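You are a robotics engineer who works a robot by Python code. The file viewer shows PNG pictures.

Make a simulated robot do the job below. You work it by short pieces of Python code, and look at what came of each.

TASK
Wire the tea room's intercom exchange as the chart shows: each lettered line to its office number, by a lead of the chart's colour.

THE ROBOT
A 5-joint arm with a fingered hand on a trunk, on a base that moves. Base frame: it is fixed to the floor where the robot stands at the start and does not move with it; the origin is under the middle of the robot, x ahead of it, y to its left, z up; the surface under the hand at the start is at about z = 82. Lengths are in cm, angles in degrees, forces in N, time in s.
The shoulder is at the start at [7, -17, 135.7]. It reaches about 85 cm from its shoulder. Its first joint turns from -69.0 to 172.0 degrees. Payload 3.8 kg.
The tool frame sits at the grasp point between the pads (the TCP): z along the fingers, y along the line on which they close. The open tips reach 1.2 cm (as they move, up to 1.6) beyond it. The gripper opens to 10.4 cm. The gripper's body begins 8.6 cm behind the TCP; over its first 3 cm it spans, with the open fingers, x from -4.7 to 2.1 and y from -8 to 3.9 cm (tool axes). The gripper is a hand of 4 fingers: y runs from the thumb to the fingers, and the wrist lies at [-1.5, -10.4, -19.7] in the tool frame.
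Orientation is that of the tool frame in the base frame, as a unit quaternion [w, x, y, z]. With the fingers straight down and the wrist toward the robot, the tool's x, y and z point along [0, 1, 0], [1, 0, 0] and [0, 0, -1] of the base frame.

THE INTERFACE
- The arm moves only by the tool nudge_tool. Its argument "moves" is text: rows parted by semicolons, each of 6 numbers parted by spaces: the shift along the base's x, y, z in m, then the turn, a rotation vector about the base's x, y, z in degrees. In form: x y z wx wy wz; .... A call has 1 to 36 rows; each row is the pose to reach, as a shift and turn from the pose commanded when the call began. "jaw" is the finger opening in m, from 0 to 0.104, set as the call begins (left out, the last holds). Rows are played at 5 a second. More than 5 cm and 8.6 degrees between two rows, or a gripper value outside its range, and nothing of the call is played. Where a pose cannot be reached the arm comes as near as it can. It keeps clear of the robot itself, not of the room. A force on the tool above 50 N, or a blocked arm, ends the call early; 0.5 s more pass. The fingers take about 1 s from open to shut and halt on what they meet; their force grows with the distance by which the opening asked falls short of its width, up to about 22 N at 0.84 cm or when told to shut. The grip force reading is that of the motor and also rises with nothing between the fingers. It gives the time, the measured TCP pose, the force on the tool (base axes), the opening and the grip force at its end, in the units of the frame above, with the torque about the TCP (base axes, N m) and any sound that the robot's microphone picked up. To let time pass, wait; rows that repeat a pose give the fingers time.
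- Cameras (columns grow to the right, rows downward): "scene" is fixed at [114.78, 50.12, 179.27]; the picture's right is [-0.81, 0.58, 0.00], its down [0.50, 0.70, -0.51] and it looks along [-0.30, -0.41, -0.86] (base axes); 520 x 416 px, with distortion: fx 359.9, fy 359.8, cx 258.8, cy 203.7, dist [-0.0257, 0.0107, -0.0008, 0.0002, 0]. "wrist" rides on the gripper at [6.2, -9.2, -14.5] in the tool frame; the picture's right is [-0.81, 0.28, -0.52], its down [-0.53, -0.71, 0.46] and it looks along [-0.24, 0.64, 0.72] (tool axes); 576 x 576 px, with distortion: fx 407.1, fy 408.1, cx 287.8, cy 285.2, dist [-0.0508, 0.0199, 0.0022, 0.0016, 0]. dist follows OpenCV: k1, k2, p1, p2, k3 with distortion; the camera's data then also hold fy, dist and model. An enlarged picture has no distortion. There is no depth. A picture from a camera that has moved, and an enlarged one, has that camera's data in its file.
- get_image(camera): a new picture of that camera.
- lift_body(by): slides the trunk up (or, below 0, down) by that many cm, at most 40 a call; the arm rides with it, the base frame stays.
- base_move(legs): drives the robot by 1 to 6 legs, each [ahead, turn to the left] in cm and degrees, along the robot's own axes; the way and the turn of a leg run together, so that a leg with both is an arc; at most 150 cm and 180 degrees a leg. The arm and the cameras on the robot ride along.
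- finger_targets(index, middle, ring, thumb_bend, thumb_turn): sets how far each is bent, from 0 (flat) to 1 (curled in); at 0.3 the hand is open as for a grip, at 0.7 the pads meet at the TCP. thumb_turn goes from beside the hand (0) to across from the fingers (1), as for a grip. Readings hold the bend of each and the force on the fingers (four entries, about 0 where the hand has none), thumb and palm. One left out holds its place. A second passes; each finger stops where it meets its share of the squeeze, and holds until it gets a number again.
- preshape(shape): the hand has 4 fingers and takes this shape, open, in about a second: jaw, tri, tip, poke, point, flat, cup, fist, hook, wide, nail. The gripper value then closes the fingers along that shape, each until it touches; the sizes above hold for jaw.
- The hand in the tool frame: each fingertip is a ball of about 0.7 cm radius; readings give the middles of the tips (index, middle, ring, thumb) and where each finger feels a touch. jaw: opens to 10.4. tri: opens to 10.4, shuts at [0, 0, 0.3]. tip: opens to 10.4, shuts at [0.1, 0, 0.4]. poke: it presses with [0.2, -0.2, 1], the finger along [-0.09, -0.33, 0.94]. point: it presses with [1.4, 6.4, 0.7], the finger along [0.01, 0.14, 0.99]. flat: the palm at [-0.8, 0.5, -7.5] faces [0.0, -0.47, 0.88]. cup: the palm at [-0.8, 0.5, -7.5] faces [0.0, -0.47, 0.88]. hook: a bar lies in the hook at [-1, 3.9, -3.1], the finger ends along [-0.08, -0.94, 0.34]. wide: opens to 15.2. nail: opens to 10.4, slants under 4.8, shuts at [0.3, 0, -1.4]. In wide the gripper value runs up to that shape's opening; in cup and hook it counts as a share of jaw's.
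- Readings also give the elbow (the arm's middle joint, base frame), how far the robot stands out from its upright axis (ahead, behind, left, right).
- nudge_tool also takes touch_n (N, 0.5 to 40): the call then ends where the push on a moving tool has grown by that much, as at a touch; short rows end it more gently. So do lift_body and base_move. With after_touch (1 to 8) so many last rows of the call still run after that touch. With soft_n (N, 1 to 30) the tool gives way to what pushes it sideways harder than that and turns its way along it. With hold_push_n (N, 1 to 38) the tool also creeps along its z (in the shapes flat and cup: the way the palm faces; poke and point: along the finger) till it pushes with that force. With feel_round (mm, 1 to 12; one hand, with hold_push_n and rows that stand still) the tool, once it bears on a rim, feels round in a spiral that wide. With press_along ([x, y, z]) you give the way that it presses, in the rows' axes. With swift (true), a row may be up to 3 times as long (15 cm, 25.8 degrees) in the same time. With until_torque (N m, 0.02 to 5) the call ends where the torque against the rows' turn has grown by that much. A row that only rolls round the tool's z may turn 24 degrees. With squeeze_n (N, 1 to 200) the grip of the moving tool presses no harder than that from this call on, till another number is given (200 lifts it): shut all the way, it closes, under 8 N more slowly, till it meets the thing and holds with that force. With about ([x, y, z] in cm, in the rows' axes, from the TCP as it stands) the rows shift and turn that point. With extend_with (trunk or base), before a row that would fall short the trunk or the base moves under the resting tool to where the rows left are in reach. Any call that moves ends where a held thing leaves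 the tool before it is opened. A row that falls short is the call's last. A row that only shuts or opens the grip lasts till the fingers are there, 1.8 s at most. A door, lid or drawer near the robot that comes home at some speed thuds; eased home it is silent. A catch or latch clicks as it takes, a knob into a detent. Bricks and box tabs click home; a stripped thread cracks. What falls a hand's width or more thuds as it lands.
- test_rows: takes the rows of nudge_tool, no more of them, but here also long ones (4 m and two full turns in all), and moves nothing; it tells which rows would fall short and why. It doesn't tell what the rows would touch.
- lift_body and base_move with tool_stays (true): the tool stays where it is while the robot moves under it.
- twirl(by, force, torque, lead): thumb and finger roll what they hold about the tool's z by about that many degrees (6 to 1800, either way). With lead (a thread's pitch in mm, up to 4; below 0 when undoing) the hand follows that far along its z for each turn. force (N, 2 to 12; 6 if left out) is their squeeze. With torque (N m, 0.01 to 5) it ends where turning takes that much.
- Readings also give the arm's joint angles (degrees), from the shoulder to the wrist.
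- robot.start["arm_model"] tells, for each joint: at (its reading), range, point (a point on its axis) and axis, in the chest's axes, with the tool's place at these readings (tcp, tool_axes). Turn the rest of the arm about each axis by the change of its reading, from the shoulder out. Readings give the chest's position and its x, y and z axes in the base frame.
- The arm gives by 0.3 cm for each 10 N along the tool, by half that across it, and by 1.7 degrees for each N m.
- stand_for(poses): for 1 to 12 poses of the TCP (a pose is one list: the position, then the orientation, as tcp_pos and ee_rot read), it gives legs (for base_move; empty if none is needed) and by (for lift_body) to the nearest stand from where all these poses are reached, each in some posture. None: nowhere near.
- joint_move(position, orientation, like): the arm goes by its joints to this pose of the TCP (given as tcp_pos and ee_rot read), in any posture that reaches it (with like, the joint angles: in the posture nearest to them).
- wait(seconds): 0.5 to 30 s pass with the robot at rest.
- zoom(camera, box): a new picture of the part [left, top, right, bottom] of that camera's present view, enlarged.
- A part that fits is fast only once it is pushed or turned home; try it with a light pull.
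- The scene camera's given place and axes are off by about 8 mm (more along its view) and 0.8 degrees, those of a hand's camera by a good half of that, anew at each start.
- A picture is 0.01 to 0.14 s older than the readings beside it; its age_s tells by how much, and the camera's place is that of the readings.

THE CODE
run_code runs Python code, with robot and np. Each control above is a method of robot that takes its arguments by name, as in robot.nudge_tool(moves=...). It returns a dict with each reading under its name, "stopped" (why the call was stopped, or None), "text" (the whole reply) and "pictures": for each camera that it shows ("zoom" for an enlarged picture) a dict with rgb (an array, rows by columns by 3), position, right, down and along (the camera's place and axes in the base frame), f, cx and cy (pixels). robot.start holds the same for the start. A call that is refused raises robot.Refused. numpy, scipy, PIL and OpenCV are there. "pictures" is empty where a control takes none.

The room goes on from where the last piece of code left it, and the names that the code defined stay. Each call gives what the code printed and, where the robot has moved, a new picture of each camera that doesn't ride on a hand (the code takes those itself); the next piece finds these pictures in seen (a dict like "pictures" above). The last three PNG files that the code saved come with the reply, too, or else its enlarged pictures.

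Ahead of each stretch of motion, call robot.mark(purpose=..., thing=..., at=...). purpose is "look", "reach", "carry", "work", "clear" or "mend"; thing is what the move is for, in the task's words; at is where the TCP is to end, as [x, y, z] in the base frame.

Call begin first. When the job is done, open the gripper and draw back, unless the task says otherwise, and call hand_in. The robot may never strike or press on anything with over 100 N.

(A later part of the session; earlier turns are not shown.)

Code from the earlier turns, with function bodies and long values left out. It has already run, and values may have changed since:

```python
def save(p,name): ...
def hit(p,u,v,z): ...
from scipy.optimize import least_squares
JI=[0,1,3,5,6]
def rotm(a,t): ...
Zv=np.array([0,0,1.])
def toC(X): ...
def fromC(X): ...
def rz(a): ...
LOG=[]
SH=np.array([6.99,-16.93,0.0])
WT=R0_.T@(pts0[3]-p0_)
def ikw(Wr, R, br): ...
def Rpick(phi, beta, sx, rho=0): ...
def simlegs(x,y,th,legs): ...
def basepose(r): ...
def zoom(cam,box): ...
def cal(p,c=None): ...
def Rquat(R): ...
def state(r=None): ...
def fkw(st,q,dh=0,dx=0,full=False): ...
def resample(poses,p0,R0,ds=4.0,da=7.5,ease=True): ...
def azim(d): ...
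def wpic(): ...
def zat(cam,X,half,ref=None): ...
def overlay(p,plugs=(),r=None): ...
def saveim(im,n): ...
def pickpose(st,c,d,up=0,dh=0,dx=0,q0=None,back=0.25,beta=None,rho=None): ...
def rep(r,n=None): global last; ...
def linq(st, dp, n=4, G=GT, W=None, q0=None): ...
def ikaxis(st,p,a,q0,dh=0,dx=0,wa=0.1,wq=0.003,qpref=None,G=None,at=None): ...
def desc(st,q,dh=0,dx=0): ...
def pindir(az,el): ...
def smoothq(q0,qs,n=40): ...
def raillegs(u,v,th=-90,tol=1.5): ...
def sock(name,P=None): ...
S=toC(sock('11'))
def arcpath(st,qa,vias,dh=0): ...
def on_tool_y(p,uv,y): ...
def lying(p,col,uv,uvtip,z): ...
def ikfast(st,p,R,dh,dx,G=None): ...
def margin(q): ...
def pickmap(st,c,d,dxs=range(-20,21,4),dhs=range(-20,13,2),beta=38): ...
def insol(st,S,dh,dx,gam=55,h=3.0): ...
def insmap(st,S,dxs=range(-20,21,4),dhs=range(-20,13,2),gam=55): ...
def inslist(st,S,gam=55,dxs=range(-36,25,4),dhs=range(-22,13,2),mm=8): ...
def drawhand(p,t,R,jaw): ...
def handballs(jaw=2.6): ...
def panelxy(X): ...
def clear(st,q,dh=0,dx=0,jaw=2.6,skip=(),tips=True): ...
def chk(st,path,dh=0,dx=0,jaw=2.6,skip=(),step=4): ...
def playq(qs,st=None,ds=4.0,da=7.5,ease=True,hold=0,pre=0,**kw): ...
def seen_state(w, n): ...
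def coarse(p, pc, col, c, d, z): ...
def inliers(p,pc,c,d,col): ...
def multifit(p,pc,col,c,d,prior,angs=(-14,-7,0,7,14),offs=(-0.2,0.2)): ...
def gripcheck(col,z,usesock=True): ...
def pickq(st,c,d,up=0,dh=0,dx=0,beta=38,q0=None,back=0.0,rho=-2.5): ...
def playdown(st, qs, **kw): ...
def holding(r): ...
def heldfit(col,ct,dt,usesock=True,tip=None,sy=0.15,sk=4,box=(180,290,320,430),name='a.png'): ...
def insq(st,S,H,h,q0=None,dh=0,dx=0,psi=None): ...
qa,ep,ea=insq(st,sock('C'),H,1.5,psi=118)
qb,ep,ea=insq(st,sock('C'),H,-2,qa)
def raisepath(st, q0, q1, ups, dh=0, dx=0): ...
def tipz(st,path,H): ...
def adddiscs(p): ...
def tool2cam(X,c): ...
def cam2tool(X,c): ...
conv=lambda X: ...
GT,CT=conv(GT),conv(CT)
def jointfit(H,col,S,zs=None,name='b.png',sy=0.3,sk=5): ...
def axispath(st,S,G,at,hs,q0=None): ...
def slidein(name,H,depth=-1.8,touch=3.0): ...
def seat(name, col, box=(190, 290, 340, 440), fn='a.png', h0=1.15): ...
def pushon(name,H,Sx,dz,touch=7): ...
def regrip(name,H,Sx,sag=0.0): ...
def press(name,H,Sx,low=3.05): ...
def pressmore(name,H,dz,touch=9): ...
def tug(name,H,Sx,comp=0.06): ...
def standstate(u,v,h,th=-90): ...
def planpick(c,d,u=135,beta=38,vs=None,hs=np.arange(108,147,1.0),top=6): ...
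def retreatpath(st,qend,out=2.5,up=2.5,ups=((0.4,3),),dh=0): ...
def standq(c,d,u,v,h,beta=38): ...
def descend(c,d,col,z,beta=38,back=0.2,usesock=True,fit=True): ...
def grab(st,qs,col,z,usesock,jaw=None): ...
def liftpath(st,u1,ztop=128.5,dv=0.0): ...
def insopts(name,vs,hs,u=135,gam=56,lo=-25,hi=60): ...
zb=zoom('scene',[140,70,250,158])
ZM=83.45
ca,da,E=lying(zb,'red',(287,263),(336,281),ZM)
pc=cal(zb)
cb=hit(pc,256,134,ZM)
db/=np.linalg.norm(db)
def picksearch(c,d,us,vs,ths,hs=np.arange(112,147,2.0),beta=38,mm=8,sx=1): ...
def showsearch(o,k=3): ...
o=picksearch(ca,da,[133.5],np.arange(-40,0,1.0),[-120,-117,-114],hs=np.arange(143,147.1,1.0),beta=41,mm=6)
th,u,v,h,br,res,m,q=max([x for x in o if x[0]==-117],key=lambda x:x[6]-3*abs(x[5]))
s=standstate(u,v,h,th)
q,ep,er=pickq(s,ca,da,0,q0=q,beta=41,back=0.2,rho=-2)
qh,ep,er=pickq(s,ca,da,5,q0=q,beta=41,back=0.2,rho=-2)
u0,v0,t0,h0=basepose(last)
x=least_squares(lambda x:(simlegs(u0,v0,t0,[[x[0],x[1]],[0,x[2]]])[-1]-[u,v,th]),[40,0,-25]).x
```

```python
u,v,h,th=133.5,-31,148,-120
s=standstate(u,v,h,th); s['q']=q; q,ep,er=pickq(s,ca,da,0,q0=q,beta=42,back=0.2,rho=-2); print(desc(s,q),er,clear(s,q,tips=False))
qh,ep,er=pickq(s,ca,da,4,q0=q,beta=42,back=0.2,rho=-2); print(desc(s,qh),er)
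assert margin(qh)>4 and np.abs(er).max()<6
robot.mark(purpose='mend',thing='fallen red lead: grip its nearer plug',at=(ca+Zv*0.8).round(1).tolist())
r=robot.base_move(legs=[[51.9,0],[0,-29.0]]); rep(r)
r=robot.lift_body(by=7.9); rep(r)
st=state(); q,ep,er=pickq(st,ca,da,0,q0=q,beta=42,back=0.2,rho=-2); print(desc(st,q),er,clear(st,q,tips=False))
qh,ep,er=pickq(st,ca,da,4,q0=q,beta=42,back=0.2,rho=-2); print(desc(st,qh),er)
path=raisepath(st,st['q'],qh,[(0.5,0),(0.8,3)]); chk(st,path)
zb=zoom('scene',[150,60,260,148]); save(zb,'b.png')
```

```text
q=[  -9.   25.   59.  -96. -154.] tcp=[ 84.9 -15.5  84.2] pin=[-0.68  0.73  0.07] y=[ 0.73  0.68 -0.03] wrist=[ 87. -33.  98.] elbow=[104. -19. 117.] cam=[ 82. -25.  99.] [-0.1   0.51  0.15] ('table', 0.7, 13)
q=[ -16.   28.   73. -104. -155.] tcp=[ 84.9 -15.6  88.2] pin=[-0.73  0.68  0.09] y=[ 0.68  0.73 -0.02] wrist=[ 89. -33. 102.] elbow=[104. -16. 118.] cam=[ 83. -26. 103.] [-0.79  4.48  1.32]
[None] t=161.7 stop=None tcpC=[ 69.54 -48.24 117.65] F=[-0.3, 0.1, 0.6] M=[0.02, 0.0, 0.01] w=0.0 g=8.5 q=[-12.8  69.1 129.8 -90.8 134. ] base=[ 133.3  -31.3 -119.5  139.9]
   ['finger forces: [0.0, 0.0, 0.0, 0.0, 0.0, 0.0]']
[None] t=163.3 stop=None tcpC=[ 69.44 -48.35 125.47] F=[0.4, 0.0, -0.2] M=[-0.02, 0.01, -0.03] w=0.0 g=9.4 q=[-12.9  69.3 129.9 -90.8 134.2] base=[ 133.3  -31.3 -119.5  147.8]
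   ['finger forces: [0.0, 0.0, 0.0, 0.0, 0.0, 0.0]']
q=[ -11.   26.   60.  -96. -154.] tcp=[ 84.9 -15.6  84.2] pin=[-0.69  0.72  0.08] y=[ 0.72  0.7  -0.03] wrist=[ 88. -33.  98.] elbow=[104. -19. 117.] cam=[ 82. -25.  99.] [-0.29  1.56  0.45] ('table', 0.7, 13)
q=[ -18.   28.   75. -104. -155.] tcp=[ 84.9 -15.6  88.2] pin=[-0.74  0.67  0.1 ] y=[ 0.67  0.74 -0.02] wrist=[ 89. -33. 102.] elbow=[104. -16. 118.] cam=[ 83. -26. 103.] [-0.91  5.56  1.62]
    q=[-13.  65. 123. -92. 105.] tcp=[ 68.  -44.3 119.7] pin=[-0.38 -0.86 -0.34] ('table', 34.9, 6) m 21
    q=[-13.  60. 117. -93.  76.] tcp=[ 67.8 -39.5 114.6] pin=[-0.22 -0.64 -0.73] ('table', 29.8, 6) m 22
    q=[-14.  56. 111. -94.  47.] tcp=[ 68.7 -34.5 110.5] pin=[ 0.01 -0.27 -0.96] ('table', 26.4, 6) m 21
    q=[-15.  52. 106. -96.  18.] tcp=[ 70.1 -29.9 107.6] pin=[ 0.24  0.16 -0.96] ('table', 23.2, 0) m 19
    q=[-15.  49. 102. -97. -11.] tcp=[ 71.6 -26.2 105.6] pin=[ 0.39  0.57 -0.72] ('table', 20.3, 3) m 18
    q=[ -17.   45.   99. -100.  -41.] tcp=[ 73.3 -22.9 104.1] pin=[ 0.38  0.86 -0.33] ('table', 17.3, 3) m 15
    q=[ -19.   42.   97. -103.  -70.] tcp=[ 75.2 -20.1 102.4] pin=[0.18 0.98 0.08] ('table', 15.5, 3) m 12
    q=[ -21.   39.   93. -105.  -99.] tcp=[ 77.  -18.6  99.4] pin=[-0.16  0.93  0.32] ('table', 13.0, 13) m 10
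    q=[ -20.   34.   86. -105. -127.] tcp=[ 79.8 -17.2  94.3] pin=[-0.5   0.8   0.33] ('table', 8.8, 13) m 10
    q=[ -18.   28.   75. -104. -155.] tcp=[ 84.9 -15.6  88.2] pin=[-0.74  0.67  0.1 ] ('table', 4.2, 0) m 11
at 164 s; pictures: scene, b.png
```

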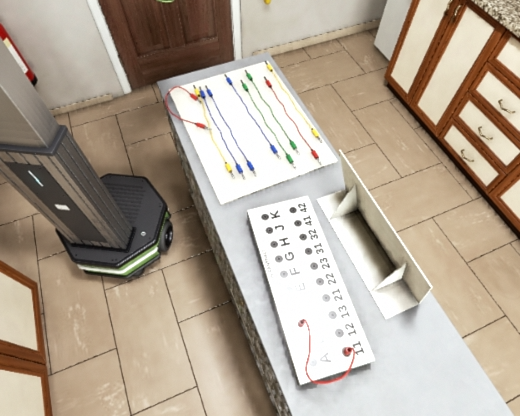

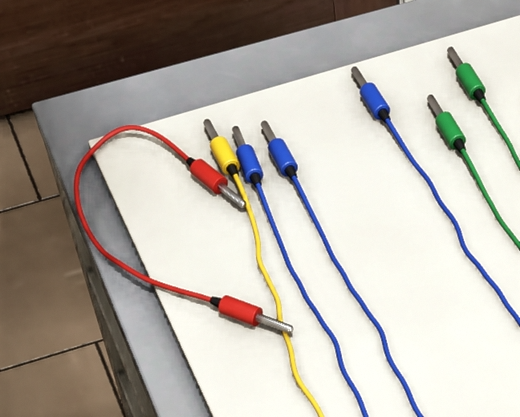

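```python
ca,da,E=lying(zb,'red',(240,311),(291,329),ZM)
pc=cal(zb); yc=np.array([hit(pc,*k,82.85) for k in [(259,255),(262,268),(271,285),(279,305),(283,328),(290,350)]])
for back in (0.2,0.6):
    th_=ca-back*da-np.cross(da,Zv)*1.9; from scipy.spatial.distance import cdist
    dense=np.vstack([np.linspace(a,b,20) for a,b in zip(yc[:-1],yc[1:])]); print(back,cdist([th_[:2]],dense[:,:2]).min())
qh,ep,er=pickq(st,ca,da,3.5,q0=qh,beta=42,back=0.5,rho=-2); p,R=fkw(st,qh)
like=np.zeros(7); like[JI]=qh
r=robot.joint_move(position=p.round(2).tolist(),orientation=np.round(Rquat(R),4).tolist(),like=like.round(1).tolist()); rep(r)
w=wpic(); save(w,'w.png')
st,qs,ca,da=descend(ca,da,'red',ZM,beta=42,back=0.5,usesock=False)
```

```text
fit: edges [array([23, 28, 21,  5])] cost 7.4 dims 
  lying [ 84.57 -15.08  83.45] 132.6
0.2 1.7684493470651734
0.6 2.052392619878684
[None] t=172.3 stop=None tcpC=[ 85.11 -15.67  87.74] F=[0.0, -0.1, -0.3] M=[0.0, 0.02, 0.01] w=0.0 g=8.9 q=[ -16.9   27.5   73.2 -103.1 -155. ] base=[ 133.4  -31.3 -119.5  147.8]
   ['finger forces: [0.0, 0.0, 0.0, 0.1, 0.0, 0.0]']
  scores [81, 80, 78, 48, 47, 43, 42, 39, 29]
  fit: edges [array([25, 16, 15,  5])] cost 3.0 dims 
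  plug moved by [-0.05 -0.02  0.  ] -0.1 now [ 84.52 -15.1   83.45] 132.5
  from 3.5 side 0.18 q=[ -10.   25.   58.  -94. -154.] tcp=[ 85.1 -15.8  83.6] pi [-0.2   1.07  0.31] ('table', 0.1, 13) margin 18
at 173 s; pictures: scene, w.png, a.png
```

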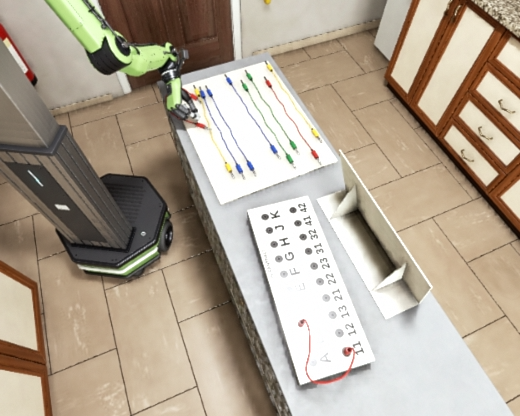

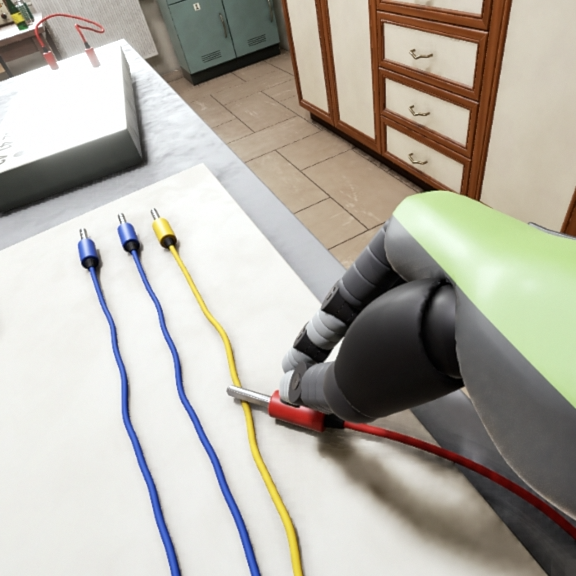

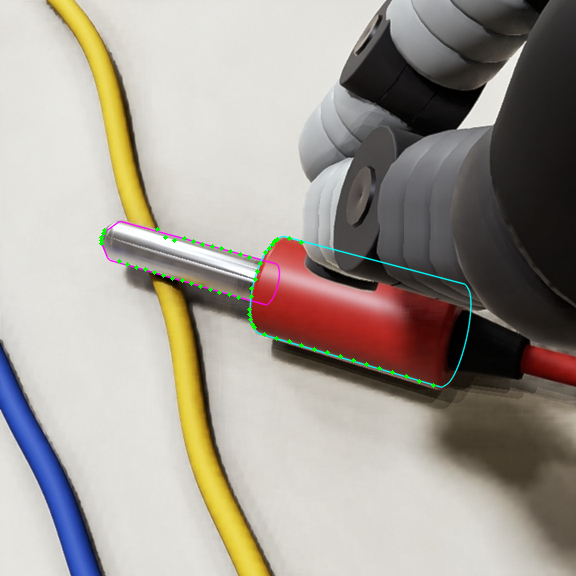

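```python
def grab(st,qs,col,z,usesock,jaw=None,sq=20):
    kw={} if jaw is None else dict(jaw=jaw)
    r=playdown(st,qs,**kw); print(r['fingertips']); assert r['stopped'] and 'force' in r['stopped']
    s=state(); hh=(s['p']+s['R']@GT)[2]-z; print('  grip point over the axis',round(hh,2)); assert hh<0.3
    r=playq(linq(s,[0,0,-0.17],1),s,ds=0.2,ease=False,hold=3,jaw=0.0,squeeze_n=sq); print(r['fingertips'])
    ct,dt=gripcheck(col,z,usesock); print('  depth',round((ct-GT)@np.array([-dt[2],0,dt[0]]),2)); return ct,dt
ct,dt=grab(st,qs,'red',ZM,False,jaw=0.023)
```

```text
[16] t=178.5 stop=stopped in row 14: the force on the tool changed by as much as was asked; the commanded pose now lies on the row's line, as far along as the tool got tcpC=[ 84.99 -15.79  83.99] F=[-0.3, -0.2, -0.3] M=[-0.04, -0.01, 0.02] w=2.58 g=0.0 q=[ -11.    25.5   60.3  -95.6 -153.7] base=[ 133.4  -31.3 -119.5  147.8]
   ['finger forces: [0.1, 0.0, 0.1, 0.0, 0.0, 0.0]', "stopped in row 14: the force on the tool changed by as much as was asked; the commanded pose now lies on the row's line, as far along as the tool got"]
[[-0.04, 1.75, 0.33], [-0.91, -0.39, -4.65], [-2.45, -0.66, -5.62], [0.02, -2.01, 0.32]]
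  grip point over the axis -0.2
[4] t=179.7 stop=None tcpC=[ 85.07 -15.87  84.09] F=[1.8, -0.4, 4.7] M=[-0.01, -0.04, 0.01] w=1.2 g=20.1 q=[ -10.8   25.4   59.8  -95.5 -153.7] base=[ 133.4  -31.2 -119.5  147.9]
   ['mean force: [1.75, 0.51, 4.98]', 'finger forces: [18.8, 0.1, 0.0, 0.0, 15.4, 0.0]', 'touch: [[-0.01, 0.75, 0.46], -, -, [-0.08, -0.74, 0.3]]']
   miss [ 0.05 -0.07  0.18] [ 0.02 -0.08 -0.14]
[[-0.03, 1.12, 0.45], [-0.92, -0.45, -5.05], [-2.48, -0.56, -5.79], [-0.06, -1.22, 0.15]]
  scores [90, 90, 90, 55, 39, 35, 32, 30, 25, 22]
  fit: edges [array([25, 19, 15,  5])] cost 2.2 dims 
  in hand [0.27 0.03 1.11] [ 0.74 -0.01  0.67] angle 42.0 height -0.02 0.007
  depth -0.1
at 180 s; pictures: scene, b.png
```

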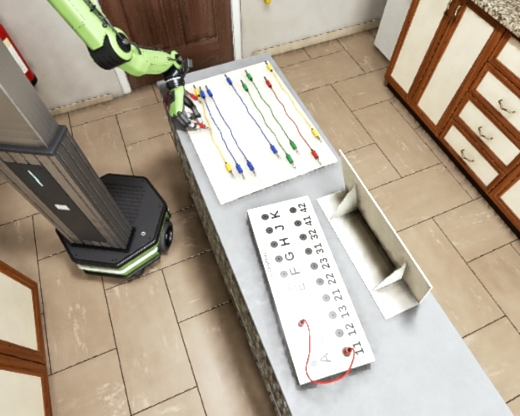

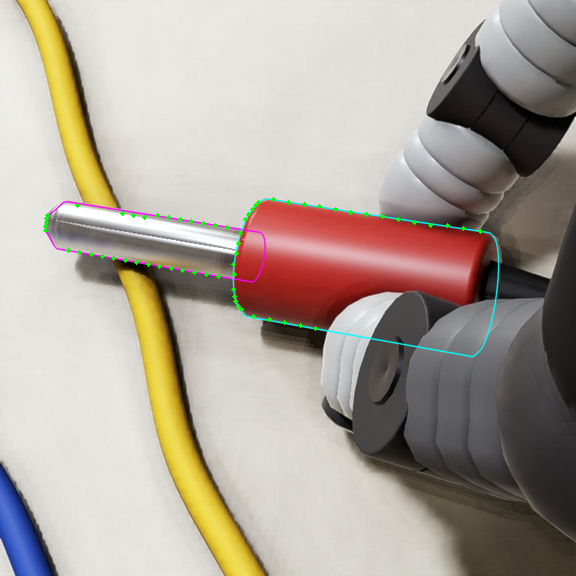

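```python
st=state(); q=st['q']; qs=[]
for P,q7 in [((84.5,-16,88),-155),((82.5,-18,94),-125),((81,-20,96.5),-60),((81,-21,97),10),((81,-22,97),80),((82,-23,98),135)]:
    qp=q.copy(); qp[4]=q7
    q,ep,ea=ikaxis(st,fromC(P),-Zv,qp,wa=0,wq=np.array([.01,.01,.01,.012,.3]),qpref=np.r_[qp[:3],-85,q7]); qs.append(q); print(desc(st,q),ep.round(1),clear(st,q,jaw=1.4))
path=smoothq(st['q'],qs,60); p0,R0_=fkw(st,st['q']); print(len(resample([fkw(st,q) for q in path],p0,R0_,3,8)))
```

```text
q=[ -13.   27.   69. -108. -155.] tcp=[ 84.7 -16.4  88.7] pin=[-0.69  0.71  0.12] y=[0.72 0.69 0.03] wrist=[ 87. -35. 101.] elbow=[103. -18. 118.] cam=[ 82. -27. 103.] [-0.  0. -0.] ('table', 4.8, 6)
q=[ -19.   31.   88. -111. -125.] tcp=[ 83.  -18.4  94.6] pin=[-0.44  0.84  0.32] y=[ 0.73  0.54 -0.41] wrist=[ 89. -36. 107.] elbow=[103. -15. 119.] cam=[ 86. -28. 110.] [-0.  0. -0.] ('table', 9.2, 13)
q=[-24.  35.  99. -97. -60.] tcp=[ 81.6 -20.5  96.8] pin=[ 0.26  0.96 -0.08] y=[ 0.18 -0.13 -0.97] wrist=[ 90. -35. 111.] elbow=[102. -12. 121.] cam=[ 93. -27. 109.] [-0.  0. -0.] ('table', 10.6, 3)
q=[-28.  42. 105. -92.  10.] tcp=[ 81.3 -21.7  97.3] pin=[ 0.5   0.34 -0.79] y=[-0.67 -0.42 -0.61] wrist=[ 90. -34. 114.] elbow=[100. -10. 124.] cam=[ 94. -32. 106.] [-0. -0. -0.] ('table', 12.7, 0)
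q=[-35.  48. 110. -92.  80.] tcp=[ 81.  -22.6  97.6] pin=[-0.05 -0.4  -0.92] y=[-0.99  0.11  0.  ] wrist=[ 91. -32. 116.] elbow=[ 98.  -7. 128.] cam=[ 89. -36. 107.] [-0. -0. -0.] ('table', 13.5, 6)
q=[-44.  51. 117. -91. 135.] tcp=[ 82.1 -23.2  98.8] pin=[-0.62 -0.58 -0.53] y=[-0.74  0.67  0.13] wrist=[ 94. -29. 117.] elbow=[ 98.  -5. 131.] cam=[ 87. -34. 112.] [-0. -0. -0.] ('table', 14.5, 6)
38
at 180 s; pictures: none, as the robot has not moved
```

```python
robot.mark(purpose='carry',thing='second red lead, first plug to office 12',at=(sock('12')+Zv*5).round(1).tolist())
path=smoothq(st['q'],qs[:5]+[(qs[4]+qs[5]*2)/3],60)
r=playq(path,ds=3,da=8.3); print(r['fingertips']); assert holding(r)
H=heldfit('red',ct,dt,usesock=False)
zb=zoom('scene',[140,50,280,162]); save(zb,'b.png')
```

```text
[35] t=187.2 stop=None tcpC=[ 81.59 -23.27  97.93] F=[0.7, -0.6, 0.6] M=[-0.02, 0.01, 0.0] w=0.9 g=9.1 q=[-40.3  49.5 114.5 -92.2 115.9] base=[ 133.3  -31.2 -119.5  147.9]
   ['finger forces: [7.4, 0.0, 0.0, 0.1, 7.5, 0.1]', 'touch: [[-0.06, 0.83, 0.46], -, -, [-0.2, -0.74, 0.43]]']
   miss [-0.19 -0.14 -0.23] [ 0.24 -0.36 -0.37]
[[0.08, 1.24, 0.36], [-0.89, -0.25, -6.01], [-2.54, -0.37, -6.6], [-0.12, -1.23, 0.3]]
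  scores [82, 82, 78, 78, 78, 78, 78, 43, 40, 39]
  fit: edges [array([16, 19, 15,  5])] cost 1.3 dims 
  in hand [0.13 0.1  1.37] [ 0.72 -0.01  0.7 ] angle 44.3
at 187 s; pictures: scene, a.png, b.png
```

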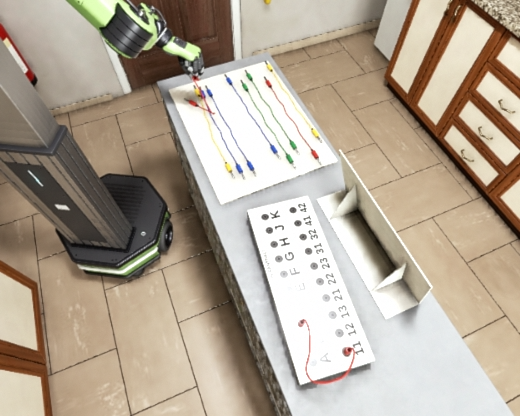

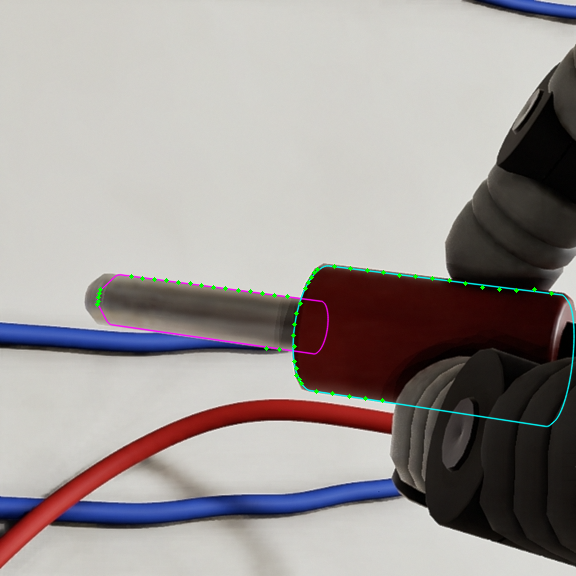

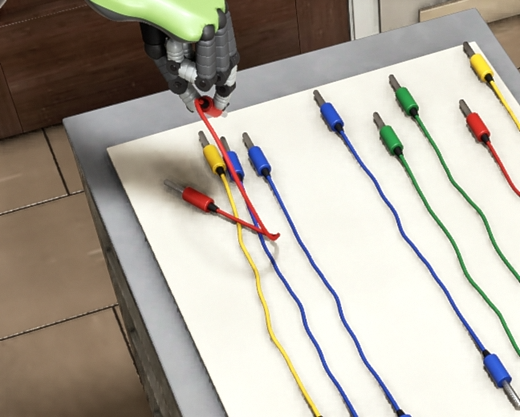

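```python
r=robot.base_move(legs=[[-14,29.5],[-24,0]]); rep(r); assert holding(r)
r=robot.lift_body(by=-7.8); rep(r)
st=state(); p,R=fkw(st,st['q']); print(desc(st,st['q'])); q=st['q']; qs=[]; vb=basepose(last)[1]
for P,el in [((83,vb-27,102),0),((82.5,vb-36,112),25),((81,vb-42,121),38),((78,vb-45,129.5),45)]:
    q,ep,ea=ikaxis(st,fromC(P),pindir(-95,el),q,wa=0.04,wq=0.015); qs.append(q); print('   ',desc(st,q),ep.round(1),round(ea))
zb=zoom('scene',[140,50,280,162]); save(zb,'b.png')
```

```text
[None] t=190.5 stop=None tcpC=[ 88.07 -12.88  97.98] F=[0.1, -0.3, -0.8] M=[0.03, -0.01, 0.0] w=0.9 g=9.3 q=[-40.2  49.5 114.5 -92.2 115.9] base=[137.    5.4 -90.2 147.9]
   ['finger forces: [7.3, 0.0, 0.0, 0.1, 7.4, 0.0]', 'touch: [[-0.09, 0.75, 0.52], -, -, [-0.18, -0.73, 0.37]]']
[None] t=192.1 stop=None tcpC=[ 88.   -12.65  90.26] F=[-0.4, -0.2, 0.3] M=[0.02, -0.01, -0.05] w=0.9 g=9.6 q=[-40.2  49.5 114.6 -92.3 115.9] base=[137.    5.8 -90.2 140. ]
   ['finger forces: [7.4, 0.0, 0.0, 0.0, 7.5, 0.0]', 'touch: [[-0.01, 0.76, 0.53], -, -, [-0.19, -0.65, 0.47]]']
q=[-40.  50. 115. -92. 116.] tcp=[ 88.1 -12.6  90.2] pin=[-0.1  -0.71 -0.7 ] y=[-0.99  0.01  0.14] wrist=[101. -14. 108.] elbow=[ 94.  11. 121.] cam=[ 99. -21. 102.]
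    q=[-46.  73. 125. -99. 154.] tcp=[ 83.4 -21.2 102.7] pin=[-0.3  -0.92 -0.26] y=[-0.92  0.21  0.34] wrist=[101. -16. 116.] elbow=[ 88.   4. 131.] cam=[ 97. -25. 114.] [ 0. -0. -0.] 20
    q=[ -38.   83.  128. -104.  170.] tcp=[ 82.9 -29.9 112.6] pin=[-0.33 -0.94  0.13] y=[-0.88  0.35  0.31] wrist=[101. -21. 122.] elbow=[ 86.  -1. 135.] cam=[ 97. -29. 124.] [ 0. -0.  0.] 22
    q=[ -25.   86.  126. -104.  170.] tcp=[ 81.5 -35.8 121.5] pin=[-0.31 -0.88  0.35] y=[-0.86  0.42  0.29] wrist=[101. -25. 127.] elbow=[ 86.  -3. 137.] cam=[ 97. -33. 131.] [ 0. -0.  0.] 22
    q=[ -17.   91.  122. -103.  170.] tcp=[ 78.6 -38.8 129.9] pin=[-0.31 -0.81  0.5 ] y=[-0.81  0.5   0.3 ] wrist=[ 98. -29. 132.] elbow=[ 86.  -4. 139.] cam=[ 95. -35. 137.] [ 0. -0.  0.] 19
at 192 s; pictures: scene, b.png
```

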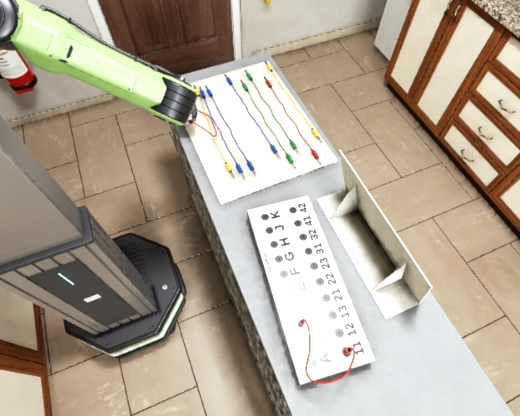

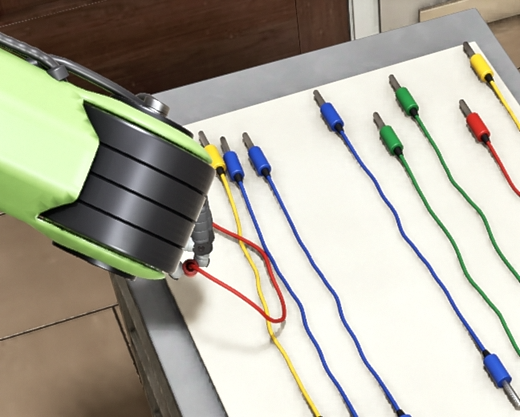

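```python
q=st['q']; qs=[]
for P,el in [((86.5,-20,101),-10),((86,-28,112),15),((85.5,-33,122),28),((83.5,-37,128),32),((80,-40,130.5),32)]:
    q,ep,ea=ikaxis(st,fromC(P),pindir(-100,el),q,wa=0.04,wq=0.02); q[4]=min(q[4],165); qs.append(q); print('   ',desc(st,q),ep.round(1),round(ea))
r=playq(smoothq(st['q'],qs),ds=2.6); print(r['fingertips']); assert holding(r)
H=heldfit('red',H['ct'],H['dt'],usesock=False)
zb=zoom('scene',[120,10,320,170]); save(zb,'b.png')
```

```text
q=[ -40.   65.  129. -105.  140.] tcp=[ 86.8 -20.1 101.8] pin=[-0.27 -0.88 -0.39] y=[-0.94  0.16  0.3 ] wrist=[103. -17. 117.] elbow=[ 89.   6. 127.] cam=[100. -25. 114.] [-0. -0. -0.] 15
    q=[ -34.   77.  135. -111.  161.] tcp=[ 86.4 -27.8 112.7] pin=[-0.33 -0.94  0.04] y=[-0.89  0.33  0.3 ] wrist=[105. -20. 123.] elbow=[ 87.   1. 132.] cam=[101. -28. 124.] [ 0. -0. -0.] 16
    q=[ -29.   89.  137. -113.  165.] tcp=[ 86.  -33.1 121.9] pin=[-0.24 -0.94  0.23] y=[-0.86  0.31  0.39] wrist=[105. -22. 128.] elbow=[ 86.  -3. 138.] cam=[102. -31. 131.] [-0.2 -0.6 -0.4] 12
    q=[ -22.   93.  133. -111.  165.] tcp=[ 84.  -36.5 128.1] pin=[-0.22 -0.9   0.37] y=[-0.83  0.37  0.41] wrist=[103. -25. 131.] elbow=[ 86.  -4. 140.] cam=[100. -33. 136.] [ 0. -0.  0.] 8
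    q=[ -20.   95.  124. -104.  165.] tcp=[ 80.5 -39.5 130.6] pin=[-0.2  -0.89  0.41] y=[-0.81  0.38  0.44] wrist=[100. -28. 132.] elbow=[ 86.  -5. 142.] cam=[ 97. -36. 137.] [0. 0. 0.] 5
[21] t=196.8 stop=None tcpC=[ 80.39 -39.63 130.64] F=[-0.1, 0.3, 0.6] M=[0.0, -0.01, 0.04] w=0.9 g=9.4 q=[ -20.2   95.5  124.3 -103.6  165.6] base=[137.    5.8 -90.2 140. ]
   ['finger forces: [7.4, 0.0, 0.0, 0.0, 7.8, 0.1]', 'touch: [[0.0, 0.72, 0.49], -, -, [-0.16, -0.57, 0.47]]']
   miss [-0.15 -0.16  0.05] [-0.15  0.11 -0.16]
[[0.08, 1.24, 0.36], [-0.89, -0.25, -6.01], [-2.54, -0.37, -6.6], [-0.12, -1.23, 0.3]]
  scores [89, 88, 88, 75, 42, 41, 33, 33, 32, 30]
  fit: edges [array([28, 17, 15,  5])] cost 2.6 dims 
  in hand [0.12 0.08 1.38] [ 0.8  -0.08  0.59] angle 36.2
at 199 s; pictures: scene, a.png, b.png
```

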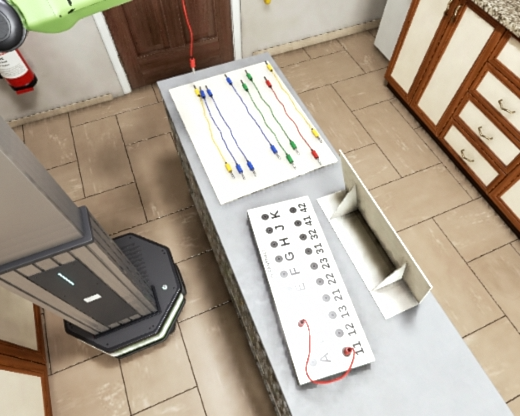

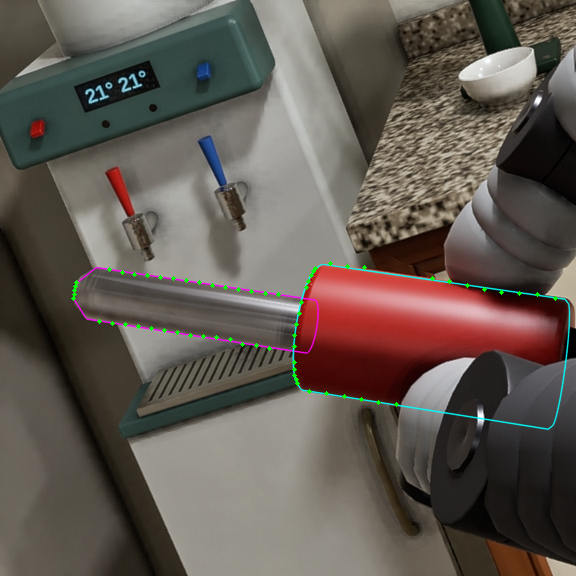

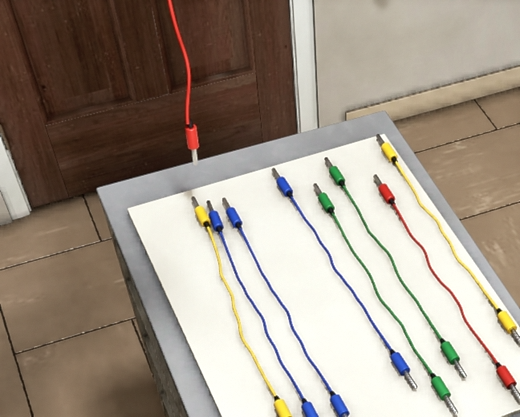

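```python
legs=raillegs(135,76.5); print(legs); r=robot.base_move(legs=legs); rep(r); print(r['fingertips']); assert holding(r)
H=heldfit('red',H['ct'],H['dt'],usesock=False)
st=state(); S=sock('12')
qa,ep,ea=insq(st,S,H,1.8,psi=12); print(desc(st,qa),ep,ea)
qb,ep,ea=insq(st,S,H,-1.6,qa); print(desc(st,qb),ep,ea,clear(st,qb,jaw=2.0))
def layarc(st,qa):
    p0_=toC(fkw(st,st['q'])[0]); p1_=toC(fkw(st,qa)[0]); vias=[]
    for a,fv,fz in ((0.25,0.22,0.30),(0.6,0.58,0.62)):
        vias.append(((p0_[0]+(p1_[0]-p0_[0])*a,p0_[1]+(p1_[1]-p0_[1])*fv,p0_[2]+(p1_[2]-p0_[2])*fz),a))
    return arcpath(st,qa,vias)
path=layarc(st,qa); chk(st,path,jaw=1.4); print(tipz(st,path,H))
```

```text
[[-35.4, 3.5], [-35.4, -3.3]]
[None] t=203.5 stop=stopped in leg 1: the held thing left the tool; the commanded pose is now the measured one tcpC=[ 80.4  -39.48 130.52] F=[0.0, 0.6, 0.3] M=[0.03, -0.01, 0.01] w=0.0 g=19.7 q=[ -20.2   95.5  124.4 -103.7  165.7] base=[137.    5.8 -90.2 140. ]
   ['finger forces: [0.0, 0.0, 0.0, 0.0, 0.1, 0.1]', 'heard: thud', 'stopped in leg 1: the held thing left the tool; the commanded pose is now the measured one']
[[0.19, 0.32, 0.47], [-0.91, -0.22, -5.86], [-2.54, -0.37, -6.6], [-0.17, -0.59, 0.24]]
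Traceback (most recent call last):
  File "code97", line 2, in <module>
    legs=raillegs(135,76.5); print(legs); r=robot.base_move(legs=legs); rep(r); print(r['fingertips']); assert holding(r)
                                                                                                               ~~~~~~~^^^
AssertionError
at 203 s; pictures: scene
```

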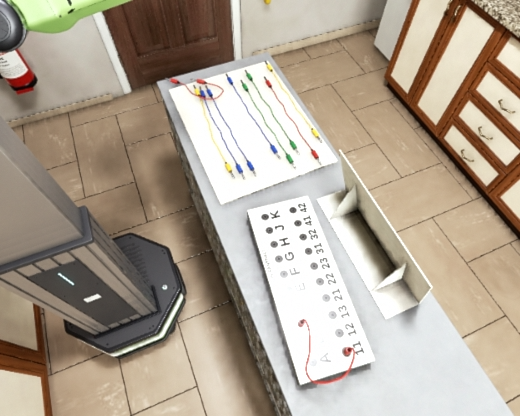

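```python
zb=zoom('scene',[150,55,237,125]); save(zb,'b.png')
for i,l in enumerate(LOG):
    if l['finger forces'][0]>2 and l['finger forces'][4]>2:
        tl=[x for x in l['text'].split('\n') if x.startswith('touch')]
        print(l['time'],l['finger forces'][0],l['gripper_width'],l['fingertips'][0],l['fingertips'][3],l['bend'][0],l['bend'][3],tl[0][6:] if tl else '')
```

```text
41.0 8.8 1.23 [0.13, 1.28, 0.28] [0.05, -1.22, 0.36] 0.66 0.66  [[0.06, 0.82, 0.38], -, -, [-0.01, -0.7, 0.34]]
45.1 8.4 1.04 [0.11, 1.21, 0.36] [0.05, -1.22, 0.36] 0.66 0.67  [[0.15, 0.85, 0.41], -, -, [0.15, -0.68, 0.47]]
52.8 8.4 1.1 [0.11, 1.21, 0.36] [0.24, -1.25, 0.27] 0.66 0.67  [[0.08, 0.82, 0.41], -, -, [0.09, -0.69, 0.34]]
66.2 7.9 1.01 [0.11, 1.21, 0.36] [0.24, -1.25, 0.27] 0.66 0.67  [[0.11, 0.78, 0.48], -, -, [0.08, -0.53, 0.45]]
67.4 7.8 1.01 [0.11, 1.21, 0.36] [0.24, -1.25, 0.27] 0.66 0.67  [[0.01, 0.82, 0.48], -, -, [0.1, -0.68, 0.42]]
70.9 17.3 0.95 [0.06, 1.01, 0.35] [0.16, -1.1, 0.34] 0.68 0.67  [[0.06, 0.68, 0.44], -, -, [-0.05, -0.6, 0.48]]
83.5 8.0 0.0 [0.14, 0.72, 0.52] [0.03, -0.97, 0.24] 0.66 0.69  [[0.11, 0.32, 0.64], -, -, [0.0, -0.31, 0.48]]
86.7 13.9 0.0 [0.14, 0.72, 0.52] [-0.43, -0.98, 0.27] 0.65 0.7  [[0.19, 0.42, 0.57], -, -, [-0.35, -0.32, 0.41]]
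87.8 8.0 0.0 [0.14, 0.72, 0.52] [-0.13, -0.87, 0.23] 0.66 0.7  [[0.12, 0.27, 0.6], -, -, [-0.03, -0.41, 0.4]]
102.5 18.4 0.65 [0.11, 0.93, 0.43] [-0.03, -1.08, 0.32] 0.67 0.67  [[0.04, 0.55, 0.48], -, -, [-0.13, -0.57, 0.49]]
108.2 7.8 0.84 [0.09, 1.02, 0.42] [0.04, -1.49, 0.34] 0.66 0.65  [[0.03, 0.61, 0.6], -, -, [0.0, -0.84, 0.39]]
110.1 3.9 0.88 [0.07, 1.11, 0.55] [0.04, -1.49, 0.34] 0.65 0.65  [[-0.02, 0.59, 0.51], -, -, [0.04, -0.77, 0.38]]
112.8 3.8 0.88 [0.07, 1.11, 0.55] [0.04, -1.49, 0.34] 0.65 0.65  [[-0.02, 0.6, 0.52], -, -, [0.01, -0.78, 0.33]]
117.9 4.1 0.87 [0.07, 1.11, 0.55] [0.14, -1.41, 0.29] 0.66 0.65  [[0.0, 0.64, 0.5], -, -, [0.03, -0.9, 0.4]]
121.8 5.5 0.92 [0.13, 1.01, 0.34] [0.14, -1.41, 0.29] 0.67 0.65  [[-0.06, 0.47, 0.48], -, -, [0.09, -0.9, 0.4]]
123.5 8.8 0.8 [0.13, 0.83, 0.43] [-0.05, -1.36, 0.28] 0.67 0.66  [[0.06, 0.47, 0.53], -, -, [-0.1, -0.91, 0.36]]
128.0 8.3 0.0 [0.06, 0.76, 0.45] [0.05, -0.91, 0.33] 0.67 0.7  [[0.2, 0.33, 0.51], -, -, [0.14, -0.32, 0.4]]
130.4 12.1 0.0 [0.03, 0.72, 0.38] [-0.38, -0.91, 0.32] 0.68 0.7  [[0.24, 0.4, 0.57], -, -, [-0.42, -0.44, 0.44]]
131.9 15.3 0.0 [0.03, 0.72, 0.38] [-0.49, -0.93, 0.31] 0.69 0.7  [[0.15, 0.39, 0.55], -, -, [-0.39, -0.47, 0.34]]
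133.6 4.2 0.0 [0.16, 0.78, 0.54] [-0.04, -0.94, 0.34] 0.67 0.7  [[0.0, 0.33, 0.62], -, -, [0.08, -0.42, 0.59]]
152.1 6.9 0.84 [0.12, 0.95, 0.37] [-0.04, -1.39, 0.27] 0.66 0.66  [[0.02, 0.65, 0.57], -, -, [-0.14, -0.99, 0.34]]
154.0 3.6 1.1 [0.18, 1.17, 0.43] [0.07, -1.47, 0.23] 0.67 0.65  [[0.1, 0.56, 0.38], -, -, [-0.05, -0.91, 0.37]]
179.7 18.8 1.2 [-0.03, 1.12, 0.45] [-0.06, -1.22, 0.15] 0.67 0.65  [[-0.01, 0.75, 0.46], -, -, [-0.08, -0.74, 0.3]]
187.2 7.4 0.9 [0.08, 1.24, 0.36] [-0.12, -1.23, 0.3] 0.65 0.66  [[-0.06, 0.83, 0.46], -, -, [-0.2, -0.74, 0.43]]
190.5 7.3 0.9 [0.08, 1.24, 0.36] [-0.12, -1.23, 0.3] 0.65 0.66  [[-0.09, 0.75, 0.52], -, -, [-0.18, -0.73, 0.37]]
192.1 7.4 0.9 [0.08, 1.24, 0.36] [-0.12, -1.23, 0.3] 0.65 0.66  [[-0.01, 0.76, 0.53], -, -, [-0.19, -0.65, 0.47]]
196.8 7.4 0.9 [0.08, 1.24, 0.36] [-0.12, -1.23, 0.3] 0.66 0.66  [[0.0, 0.72, 0.49], -, -, [-0.16, -0.57, 0.47]]
at 203 s; pictures: b.png
```

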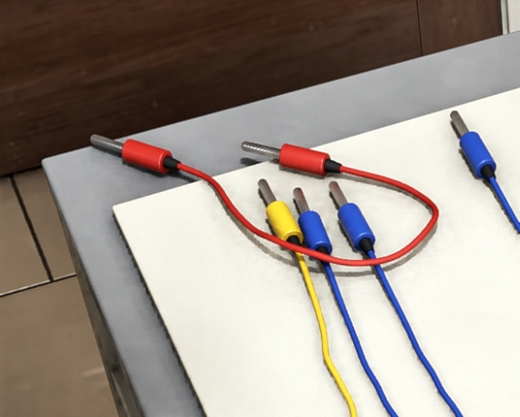

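```python
cb,db,E=lying(zb,'red',(303,160),(243,146),ZM)
ca,da,E=lying(zb,'red',(145,156),(92,139),82.8)
robot.mark(purpose='mend',thing='fallen red lead: grip its inner plug with the nails',at=(cb+Zv*0.5).round(1).tolist())
r=robot.preshape(shape='nail'); rep(r); print(r['fingertips'],r['bend'])
for beta in (33,):
    o=picksearch(cb,db,[137],np.arange(-30,40,1.0),[-90],hs=np.arange(112,147,1.0),beta=beta,mm=15)
    for x in o[::max(1,len(o)//14)]: print(x[:5],round(float(x[5]),1),round(x[6]),x[7].round())
```

```text
fit: edges [array([27, 28, 26,  5])] cost 10.8 dims 
  lying [ 77.47 -36.8   83.45] -40.9
  fit: edges [array([24, 28, 25,  0])] cost 5.7 dims 
  lying [ 86.73 -41.84  82.8 ] -47.6
[None] t=204.4 stop=None tcpC=[ 80.39 -39.48 130.51] F=[0.6, 0.1, -0.6] M=[0.02, 0.0, 0.04] w=9.58 g=0.1 q=[ -20.2   95.5  124.4 -103.7  165.7] base=[137.    5.8 -90.2 140. ]
   ['finger forces: [0.0, 0.1, 0.1, 0.0, 0.0, 0.0]']
[[0.01, 5.19, 0.36], [-0.95, -0.32, -4.77], [-2.53, -0.57, -5.76], [0.0, -5.56, 0.27]] [0.34, 0.94, 0.96, 0.32, 0.97]
(-90, 137, np.float64(-30.0), np.float64(139.0), 1) -1.4 23 [-43.  49.  31.  57. 101.]
(-90, 137, np.float64(-24.0), np.float64(139.0), 1) -1.5 23 [-43.  53.  42.  46. 104.]
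(-90, 137, np.float64(-22.0), np.float64(139.0), 1) -0.6 24 [-42.  53.  43.  43. 105.]
(-90, 137, np.float64(-20.0), np.float64(139.0), 1) 0.8 25 [-41.  54.  45.  41. 105.]
(-90, 137, np.float64(-18.0), np.float64(138.0), 1) -0.5 24 [-42.  56.  50.  37. 108.]
(-90, 137, np.float64(-16.0), np.float64(137.0), 1) -1.3 22 [-44.  58.  54.  34. 110.]
(-90, 137, np.float64(-14.0), np.float64(137.0), 1) 1.2 25 [-41.  59.  54.  32. 110.]
(-90, 137, np.float64(-12.0), np.float64(136.0), 1) 1.3 25 [-41.  61.  57.  30. 112.]
(-90, 137, np.float64(-10.0), np.float64(134.0), 1) -1.4 22 [-44.  65.  61.  26. 116.]
(-90, 137, np.float64(-8.0), np.float64(133.0), 1) -0.6 23 [-43.  67.  63.  24. 118.]
(-90, 137, np.float64(-5.0), np.float64(131.0), 1) -0.2 23 [-43.  70.  66.  21. 122.]
(-90, 137, np.float64(-2.0), np.float64(129.0), 1) 1.5 25 [-41.  74.  68.  19. 125.]
(-90, 137, np.float64(0.0), np.float64(127.0), 1) 0.2 23 [-43.  78.  70.  17. 129.]
(-90, 137, np.float64(2.0), np.float64(125.0), 1) -1.2 21 [-45.  82.  71.  16. 134.]
(-90, 137, np.float64(10.0), np.float64(117.0), -1) -0.9 21 [-45.  97.  72.  15. 148.]
at 205 s; pictures: scene
```

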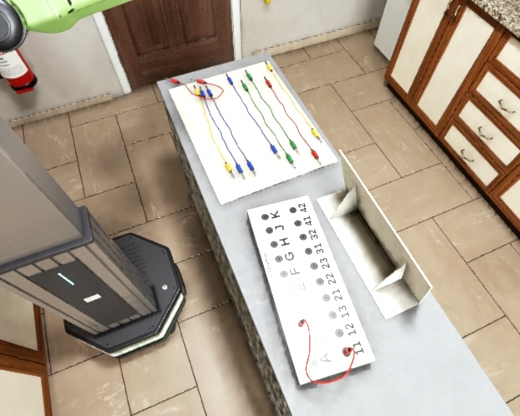

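```python
r=robot.base_move(legs=[[26,0]]); rep(r)
st=state(); qh,ep,er=pickq(st,cb,db,5,q0=np.array([-42,54,45,41,105.]),beta=33,back=0.2,rho=0); print(desc(st,qh),er)
path=raisepath(st,st['q'],qh,[(0.7,3)]); chk(st,path,step=5)
r=playq(path,jaw=0.025,squeeze_n=6); print(r['fingertips'],r['bend'])
w=wpic(); zw=zoom('wrist',[220,260,420,460]); saveim(overlay(zw,[],r),'a.png'); save(w,'w.png')
zs=zat('scene',state()['p']+Zv*2,36); save(zs,'b.png')
```

```text
[None] t=208.8 stop=None tcpC=[ 80.37 -66.32 130.49] F=[0.2, -0.8, 0.4] M=[-0.03, -0.01, 0.01] w=9.34 g=0.1 q=[ -20.2   95.5  124.4 -103.7  165.7] base=[136.9 -21.  -90.1 140.1]
   ['finger forces: [0.0, 0.0, 0.0, 0.1, 0.1, 0.0]']
q=[-46.  59.  45.  51. 105.] tcp=[ 77.1 -36.5  89.2] pin=[ 0.85 -0.53 -0.06] y=[-0.53 -0.85 -0.04] wrist=[ 72. -22. 105.] elbow=[ 91. -17. 126.] cam=[ 79. -28. 105.] [2.34 8.8  1.29]
    q=[-29.  95. 115. -82. 158.] tcp=[ 79.3 -69.2 121.4] pin=[-0.01 -0.99  0.14] ('table', 41.6, 20) m 14
    q=[-36.  94. 106. -61. 151.] tcp=[ 78.1 -69.  112.8] pin=[ 0.18 -0.98 -0.1 ] ('table', 36.6, 14) m 21
    q=[-42.  92.  96. -41. 144.] tcp=[ 76.8 -66.7 105.8] pin=[ 0.37 -0.89 -0.26] ('table', 29.7, 6) m 24
    q=[-46.  89.  86. -21. 136.] tcp=[ 75.4 -62.9 100.8] pin=[ 0.53 -0.78 -0.34] ('table', 23.3, 6) m 20
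    q=[-48.  86.  76.  -2. 129.] tcp=[ 74.  -58.5  97.8] pin=[ 0.67 -0.66 -0.35] ('table', 18.1, 6) m 18
    q=[-49.  81.  66.  17. 121.] tcp=[ 73.  -53.8  96.4] pin=[ 0.77 -0.55 -0.31] ('table', 14.3, 6) m 17
    q=[-48.  72.  56.  34. 113.] tcp=[ 73.4 -45.7  93.3] pin=[ 0.83 -0.51 -0.21] ('table', 9.3, 6) m 18
    q=[-46.  59.  45.  51. 105.] tcp=[ 77.1 -36.5  89.2] pin=[ 0.85 -0.53 -0.06] ('table', 5.2, 0) m 20
[18] t=213.2 stop=None tcpC=[ 77.09 -36.28  89.04] F=[0.2, -0.1, -0.1] M=[0.01, -0.02, -0.03] w=2.47 g=0.0 q=[-45.7  58.7  44.6  50.7 105. ] base=[136.8 -20.9 -90.1 140.2]
   ['finger forces: [0.1, 0.0, 0.1, 0.1, 0.0, 0.0]']
   miss [-0.03  0.18 -0.19] [-0.25  0.07 -0.06]
[[0.17, 1.96, -1.33], [-0.92, -0.42, -4.67], [-2.53, -0.74, -5.59], [0.21, -2.04, -1.51]] [0.71, 0.93, 0.95, 0.5, 1.0]
at 213 s; pictures: scene, a.png, w.png, b.png
```

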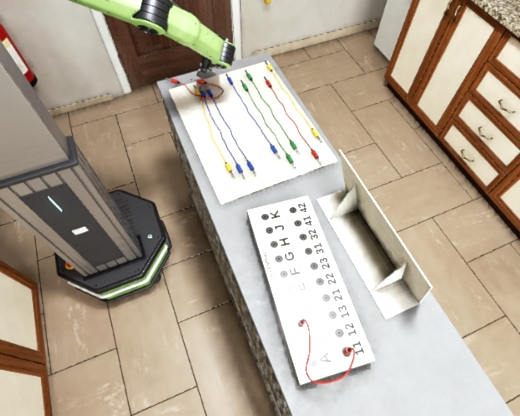

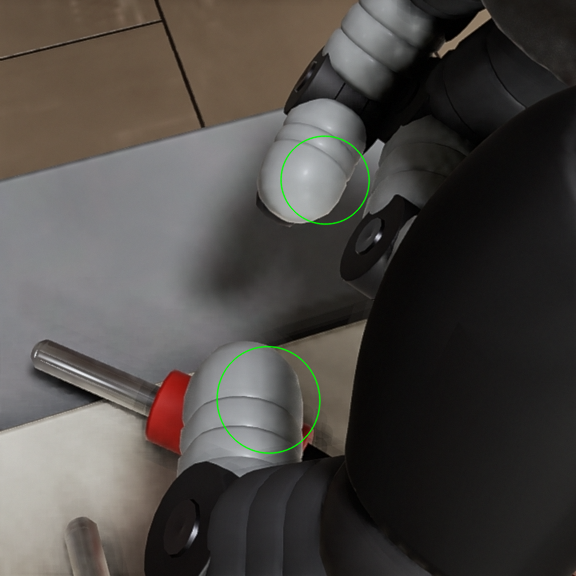

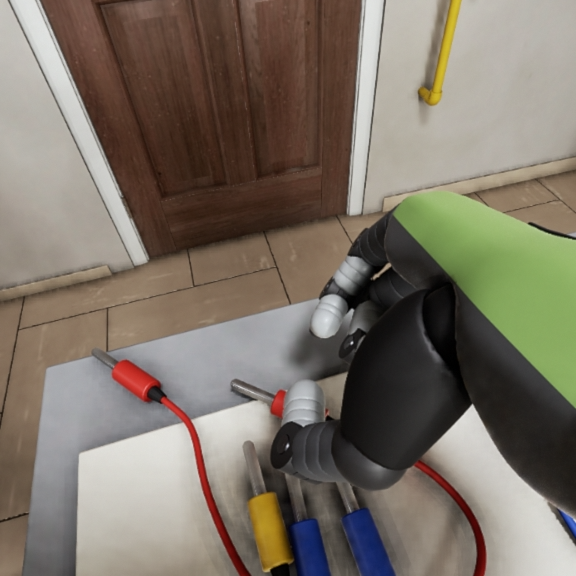

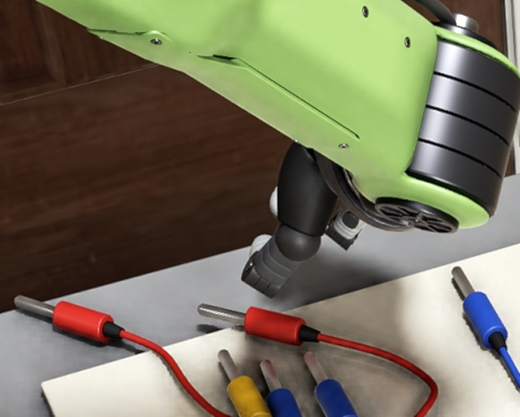

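```python
r=robot.preshape(shape='tip'); rep(r)
def pickq(st,c,d,up=0,dh=0,dx=0,beta=38,q0=None,back=0.0,rho=-3.0):
    if q0 is None:
        o=ikfast(st,c+Zv*up,Rpick(azim(d),beta,1),dh,dx); q0=o[0][0]
    return pickpose(st,c,d,up,dh,dx,q0,back=back,beta=beta,rho=rho)
st=state()
for dh in (0,-1,-2,-3,-4):
    q,ep,er=pickq(st,cb,db,0,dh,q0=st['q'],back=0.3); print(dh,desc(st,q,dh),er,clear(st,q,dh,tips=False))
# pin-up carrying postures
s=standstate(135,0,140)
for x,y,z in [(40,-55,128),(46,-55,128),(52,-55,128),(46,-48,128),(35,-75,128)]:
    for q0 in ([45,35,75,10,90],):
        q,ep,ea=ikaxis(s,fromC([135+y,-x,z]),Zv,np.array(q0,float),wa=0.03,wq=0.005); print((x,y,z),desc(s,q),ep.round(1),round(ea))
```

```text
[None] t=214.1 stop=None tcpC=[ 77.13 -36.14  89.22] F=[1.2, -0.9, -0.2] M=[0.02, -0.04, -0.02] w=9.28 g=0.1 q=[-45.9  58.8  44.6  50.8 105. ] base=[136.8 -20.9 -90.1 140.2]
   ['finger forces: [0.0, 0.0, 0.0, 0.1, 0.0, 0.0]']
0 q=[-36.  50.  37.  46. 107.] tcp=[ 77.1 -36.3  84.2] pin=[ 0.69 -0.73 -0.01] y=[-0.73 -0.68 -0.03] wrist=[ 75. -20.  99.] elbow=[ 94. -17. 121.] cam=[ 81. -28. 100.] [-1.5  -5.89 -0.75] ('table', 1.1, 13)
-1 q=[-38.  51.  39.  46. 108.] tcp=[ 77.1 -36.3  84.2] pin=[ 0.71 -0.71 -0.01] y=[-0.7  -0.71 -0.03] wrist=[ 75. -20.  99.] elbow=[ 93. -17. 121.] cam=[ 80. -27. 100.] [-1.02 -3.97 -0.51] ('table', 1.1, 13)
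-2 q=[-40.  53.  40.  48. 109.] tcp=[ 77.1 -36.3  84.2] pin=[ 0.73 -0.68 -0.  ] y=[-0.68 -0.73 -0.04] wrist=[ 74. -20.  99.] elbow=[ 93. -17. 121.] cam=[ 80. -27. 100.] [-0.52 -2.04 -0.27] ('table', 1.0, 13)
-3 q=[-41.  54.  41.  49. 109.] tcp=[ 77.  -36.3  84.2] pin=[ 0.76 -0.66 -0.  ] y=[-0.65 -0.75 -0.05] wrist=[ 73. -20.  99.] elbow=[ 92. -17. 120.] cam=[ 80. -27. 100.] [-0.02 -0.09 -0.01] ('table', 1.0, 13)
-4 q=[-43.  56.  42.  50. 110.] tcp=[ 77.  -36.4  84.2] pin=[ 0.78 -0.63  0.  ] y=[-0.63 -0.78 -0.06] wrist=[ 73. -21.  99.] elbow=[ 92. -17. 120.] cam=[ 79. -27. 100.] [0.47 1.88 0.26] ('table', 1.0, 13)
(40, -55, 128) q=[ 14.  62.  28. 100. 170.] tcp=[ 79.2 -39.7 127.8] pin=[0.28 0.17 0.95] y=[-0.27 -0.93  0.25] wrist=[ 65. -27. 116.] elbow=[ 88. -14. 125.] cam=[ 67. -27. 125.] [-0. -0. -0.] 19
(46, -55, 128) q=[ 17.  58.  33.  87. 170.] tcp=[ 79.3 -45.6 127.8] pin=[0.2  0.12 0.97] y=[-0.4  -0.9   0.19] wrist=[ 68. -32. 115.] elbow=[ 89. -15. 124.] cam=[ 69. -31. 124.] [-0. -0. -0.] 13
(52, -55, 128) q=[ 20.  54.  39.  71. 170.] tcp=[ 79.4 -51.5 127.7] pin=[0.11 0.05 0.99] y=[-0.52 -0.85  0.09] wrist=[ 71. -36. 114.] elbow=[ 90. -16. 122.] cam=[ 71. -36. 124.] [-0. -0. -0.] 7
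(46, -48, 128) q=[ 11.  58.  49.  84. 170.] tcp=[ 86.2 -45.8 127.8] pin=[0.21 0.16 0.96] y=[-0.21 -0.95  0.21] wrist=[ 72. -34. 115.] elbow=[ 89. -13. 123.] cam=[ 73. -34. 125.] [-0. -0. -0.] 16
(35, -75, 128) q=[ 12.  73.   4.  80. 170.] tcp=[ 59.6 -34.3 128. ] pin=[ 0.22 -0.36  0.91] y=[-0.85 -0.53 -0.01] wrist=[ 58. -13. 122.] elbow=[ 86. -12. 131.] cam=[ 59. -16. 131.] [-0. -0.  0.] 25
at 214 s; pictures: scene
```

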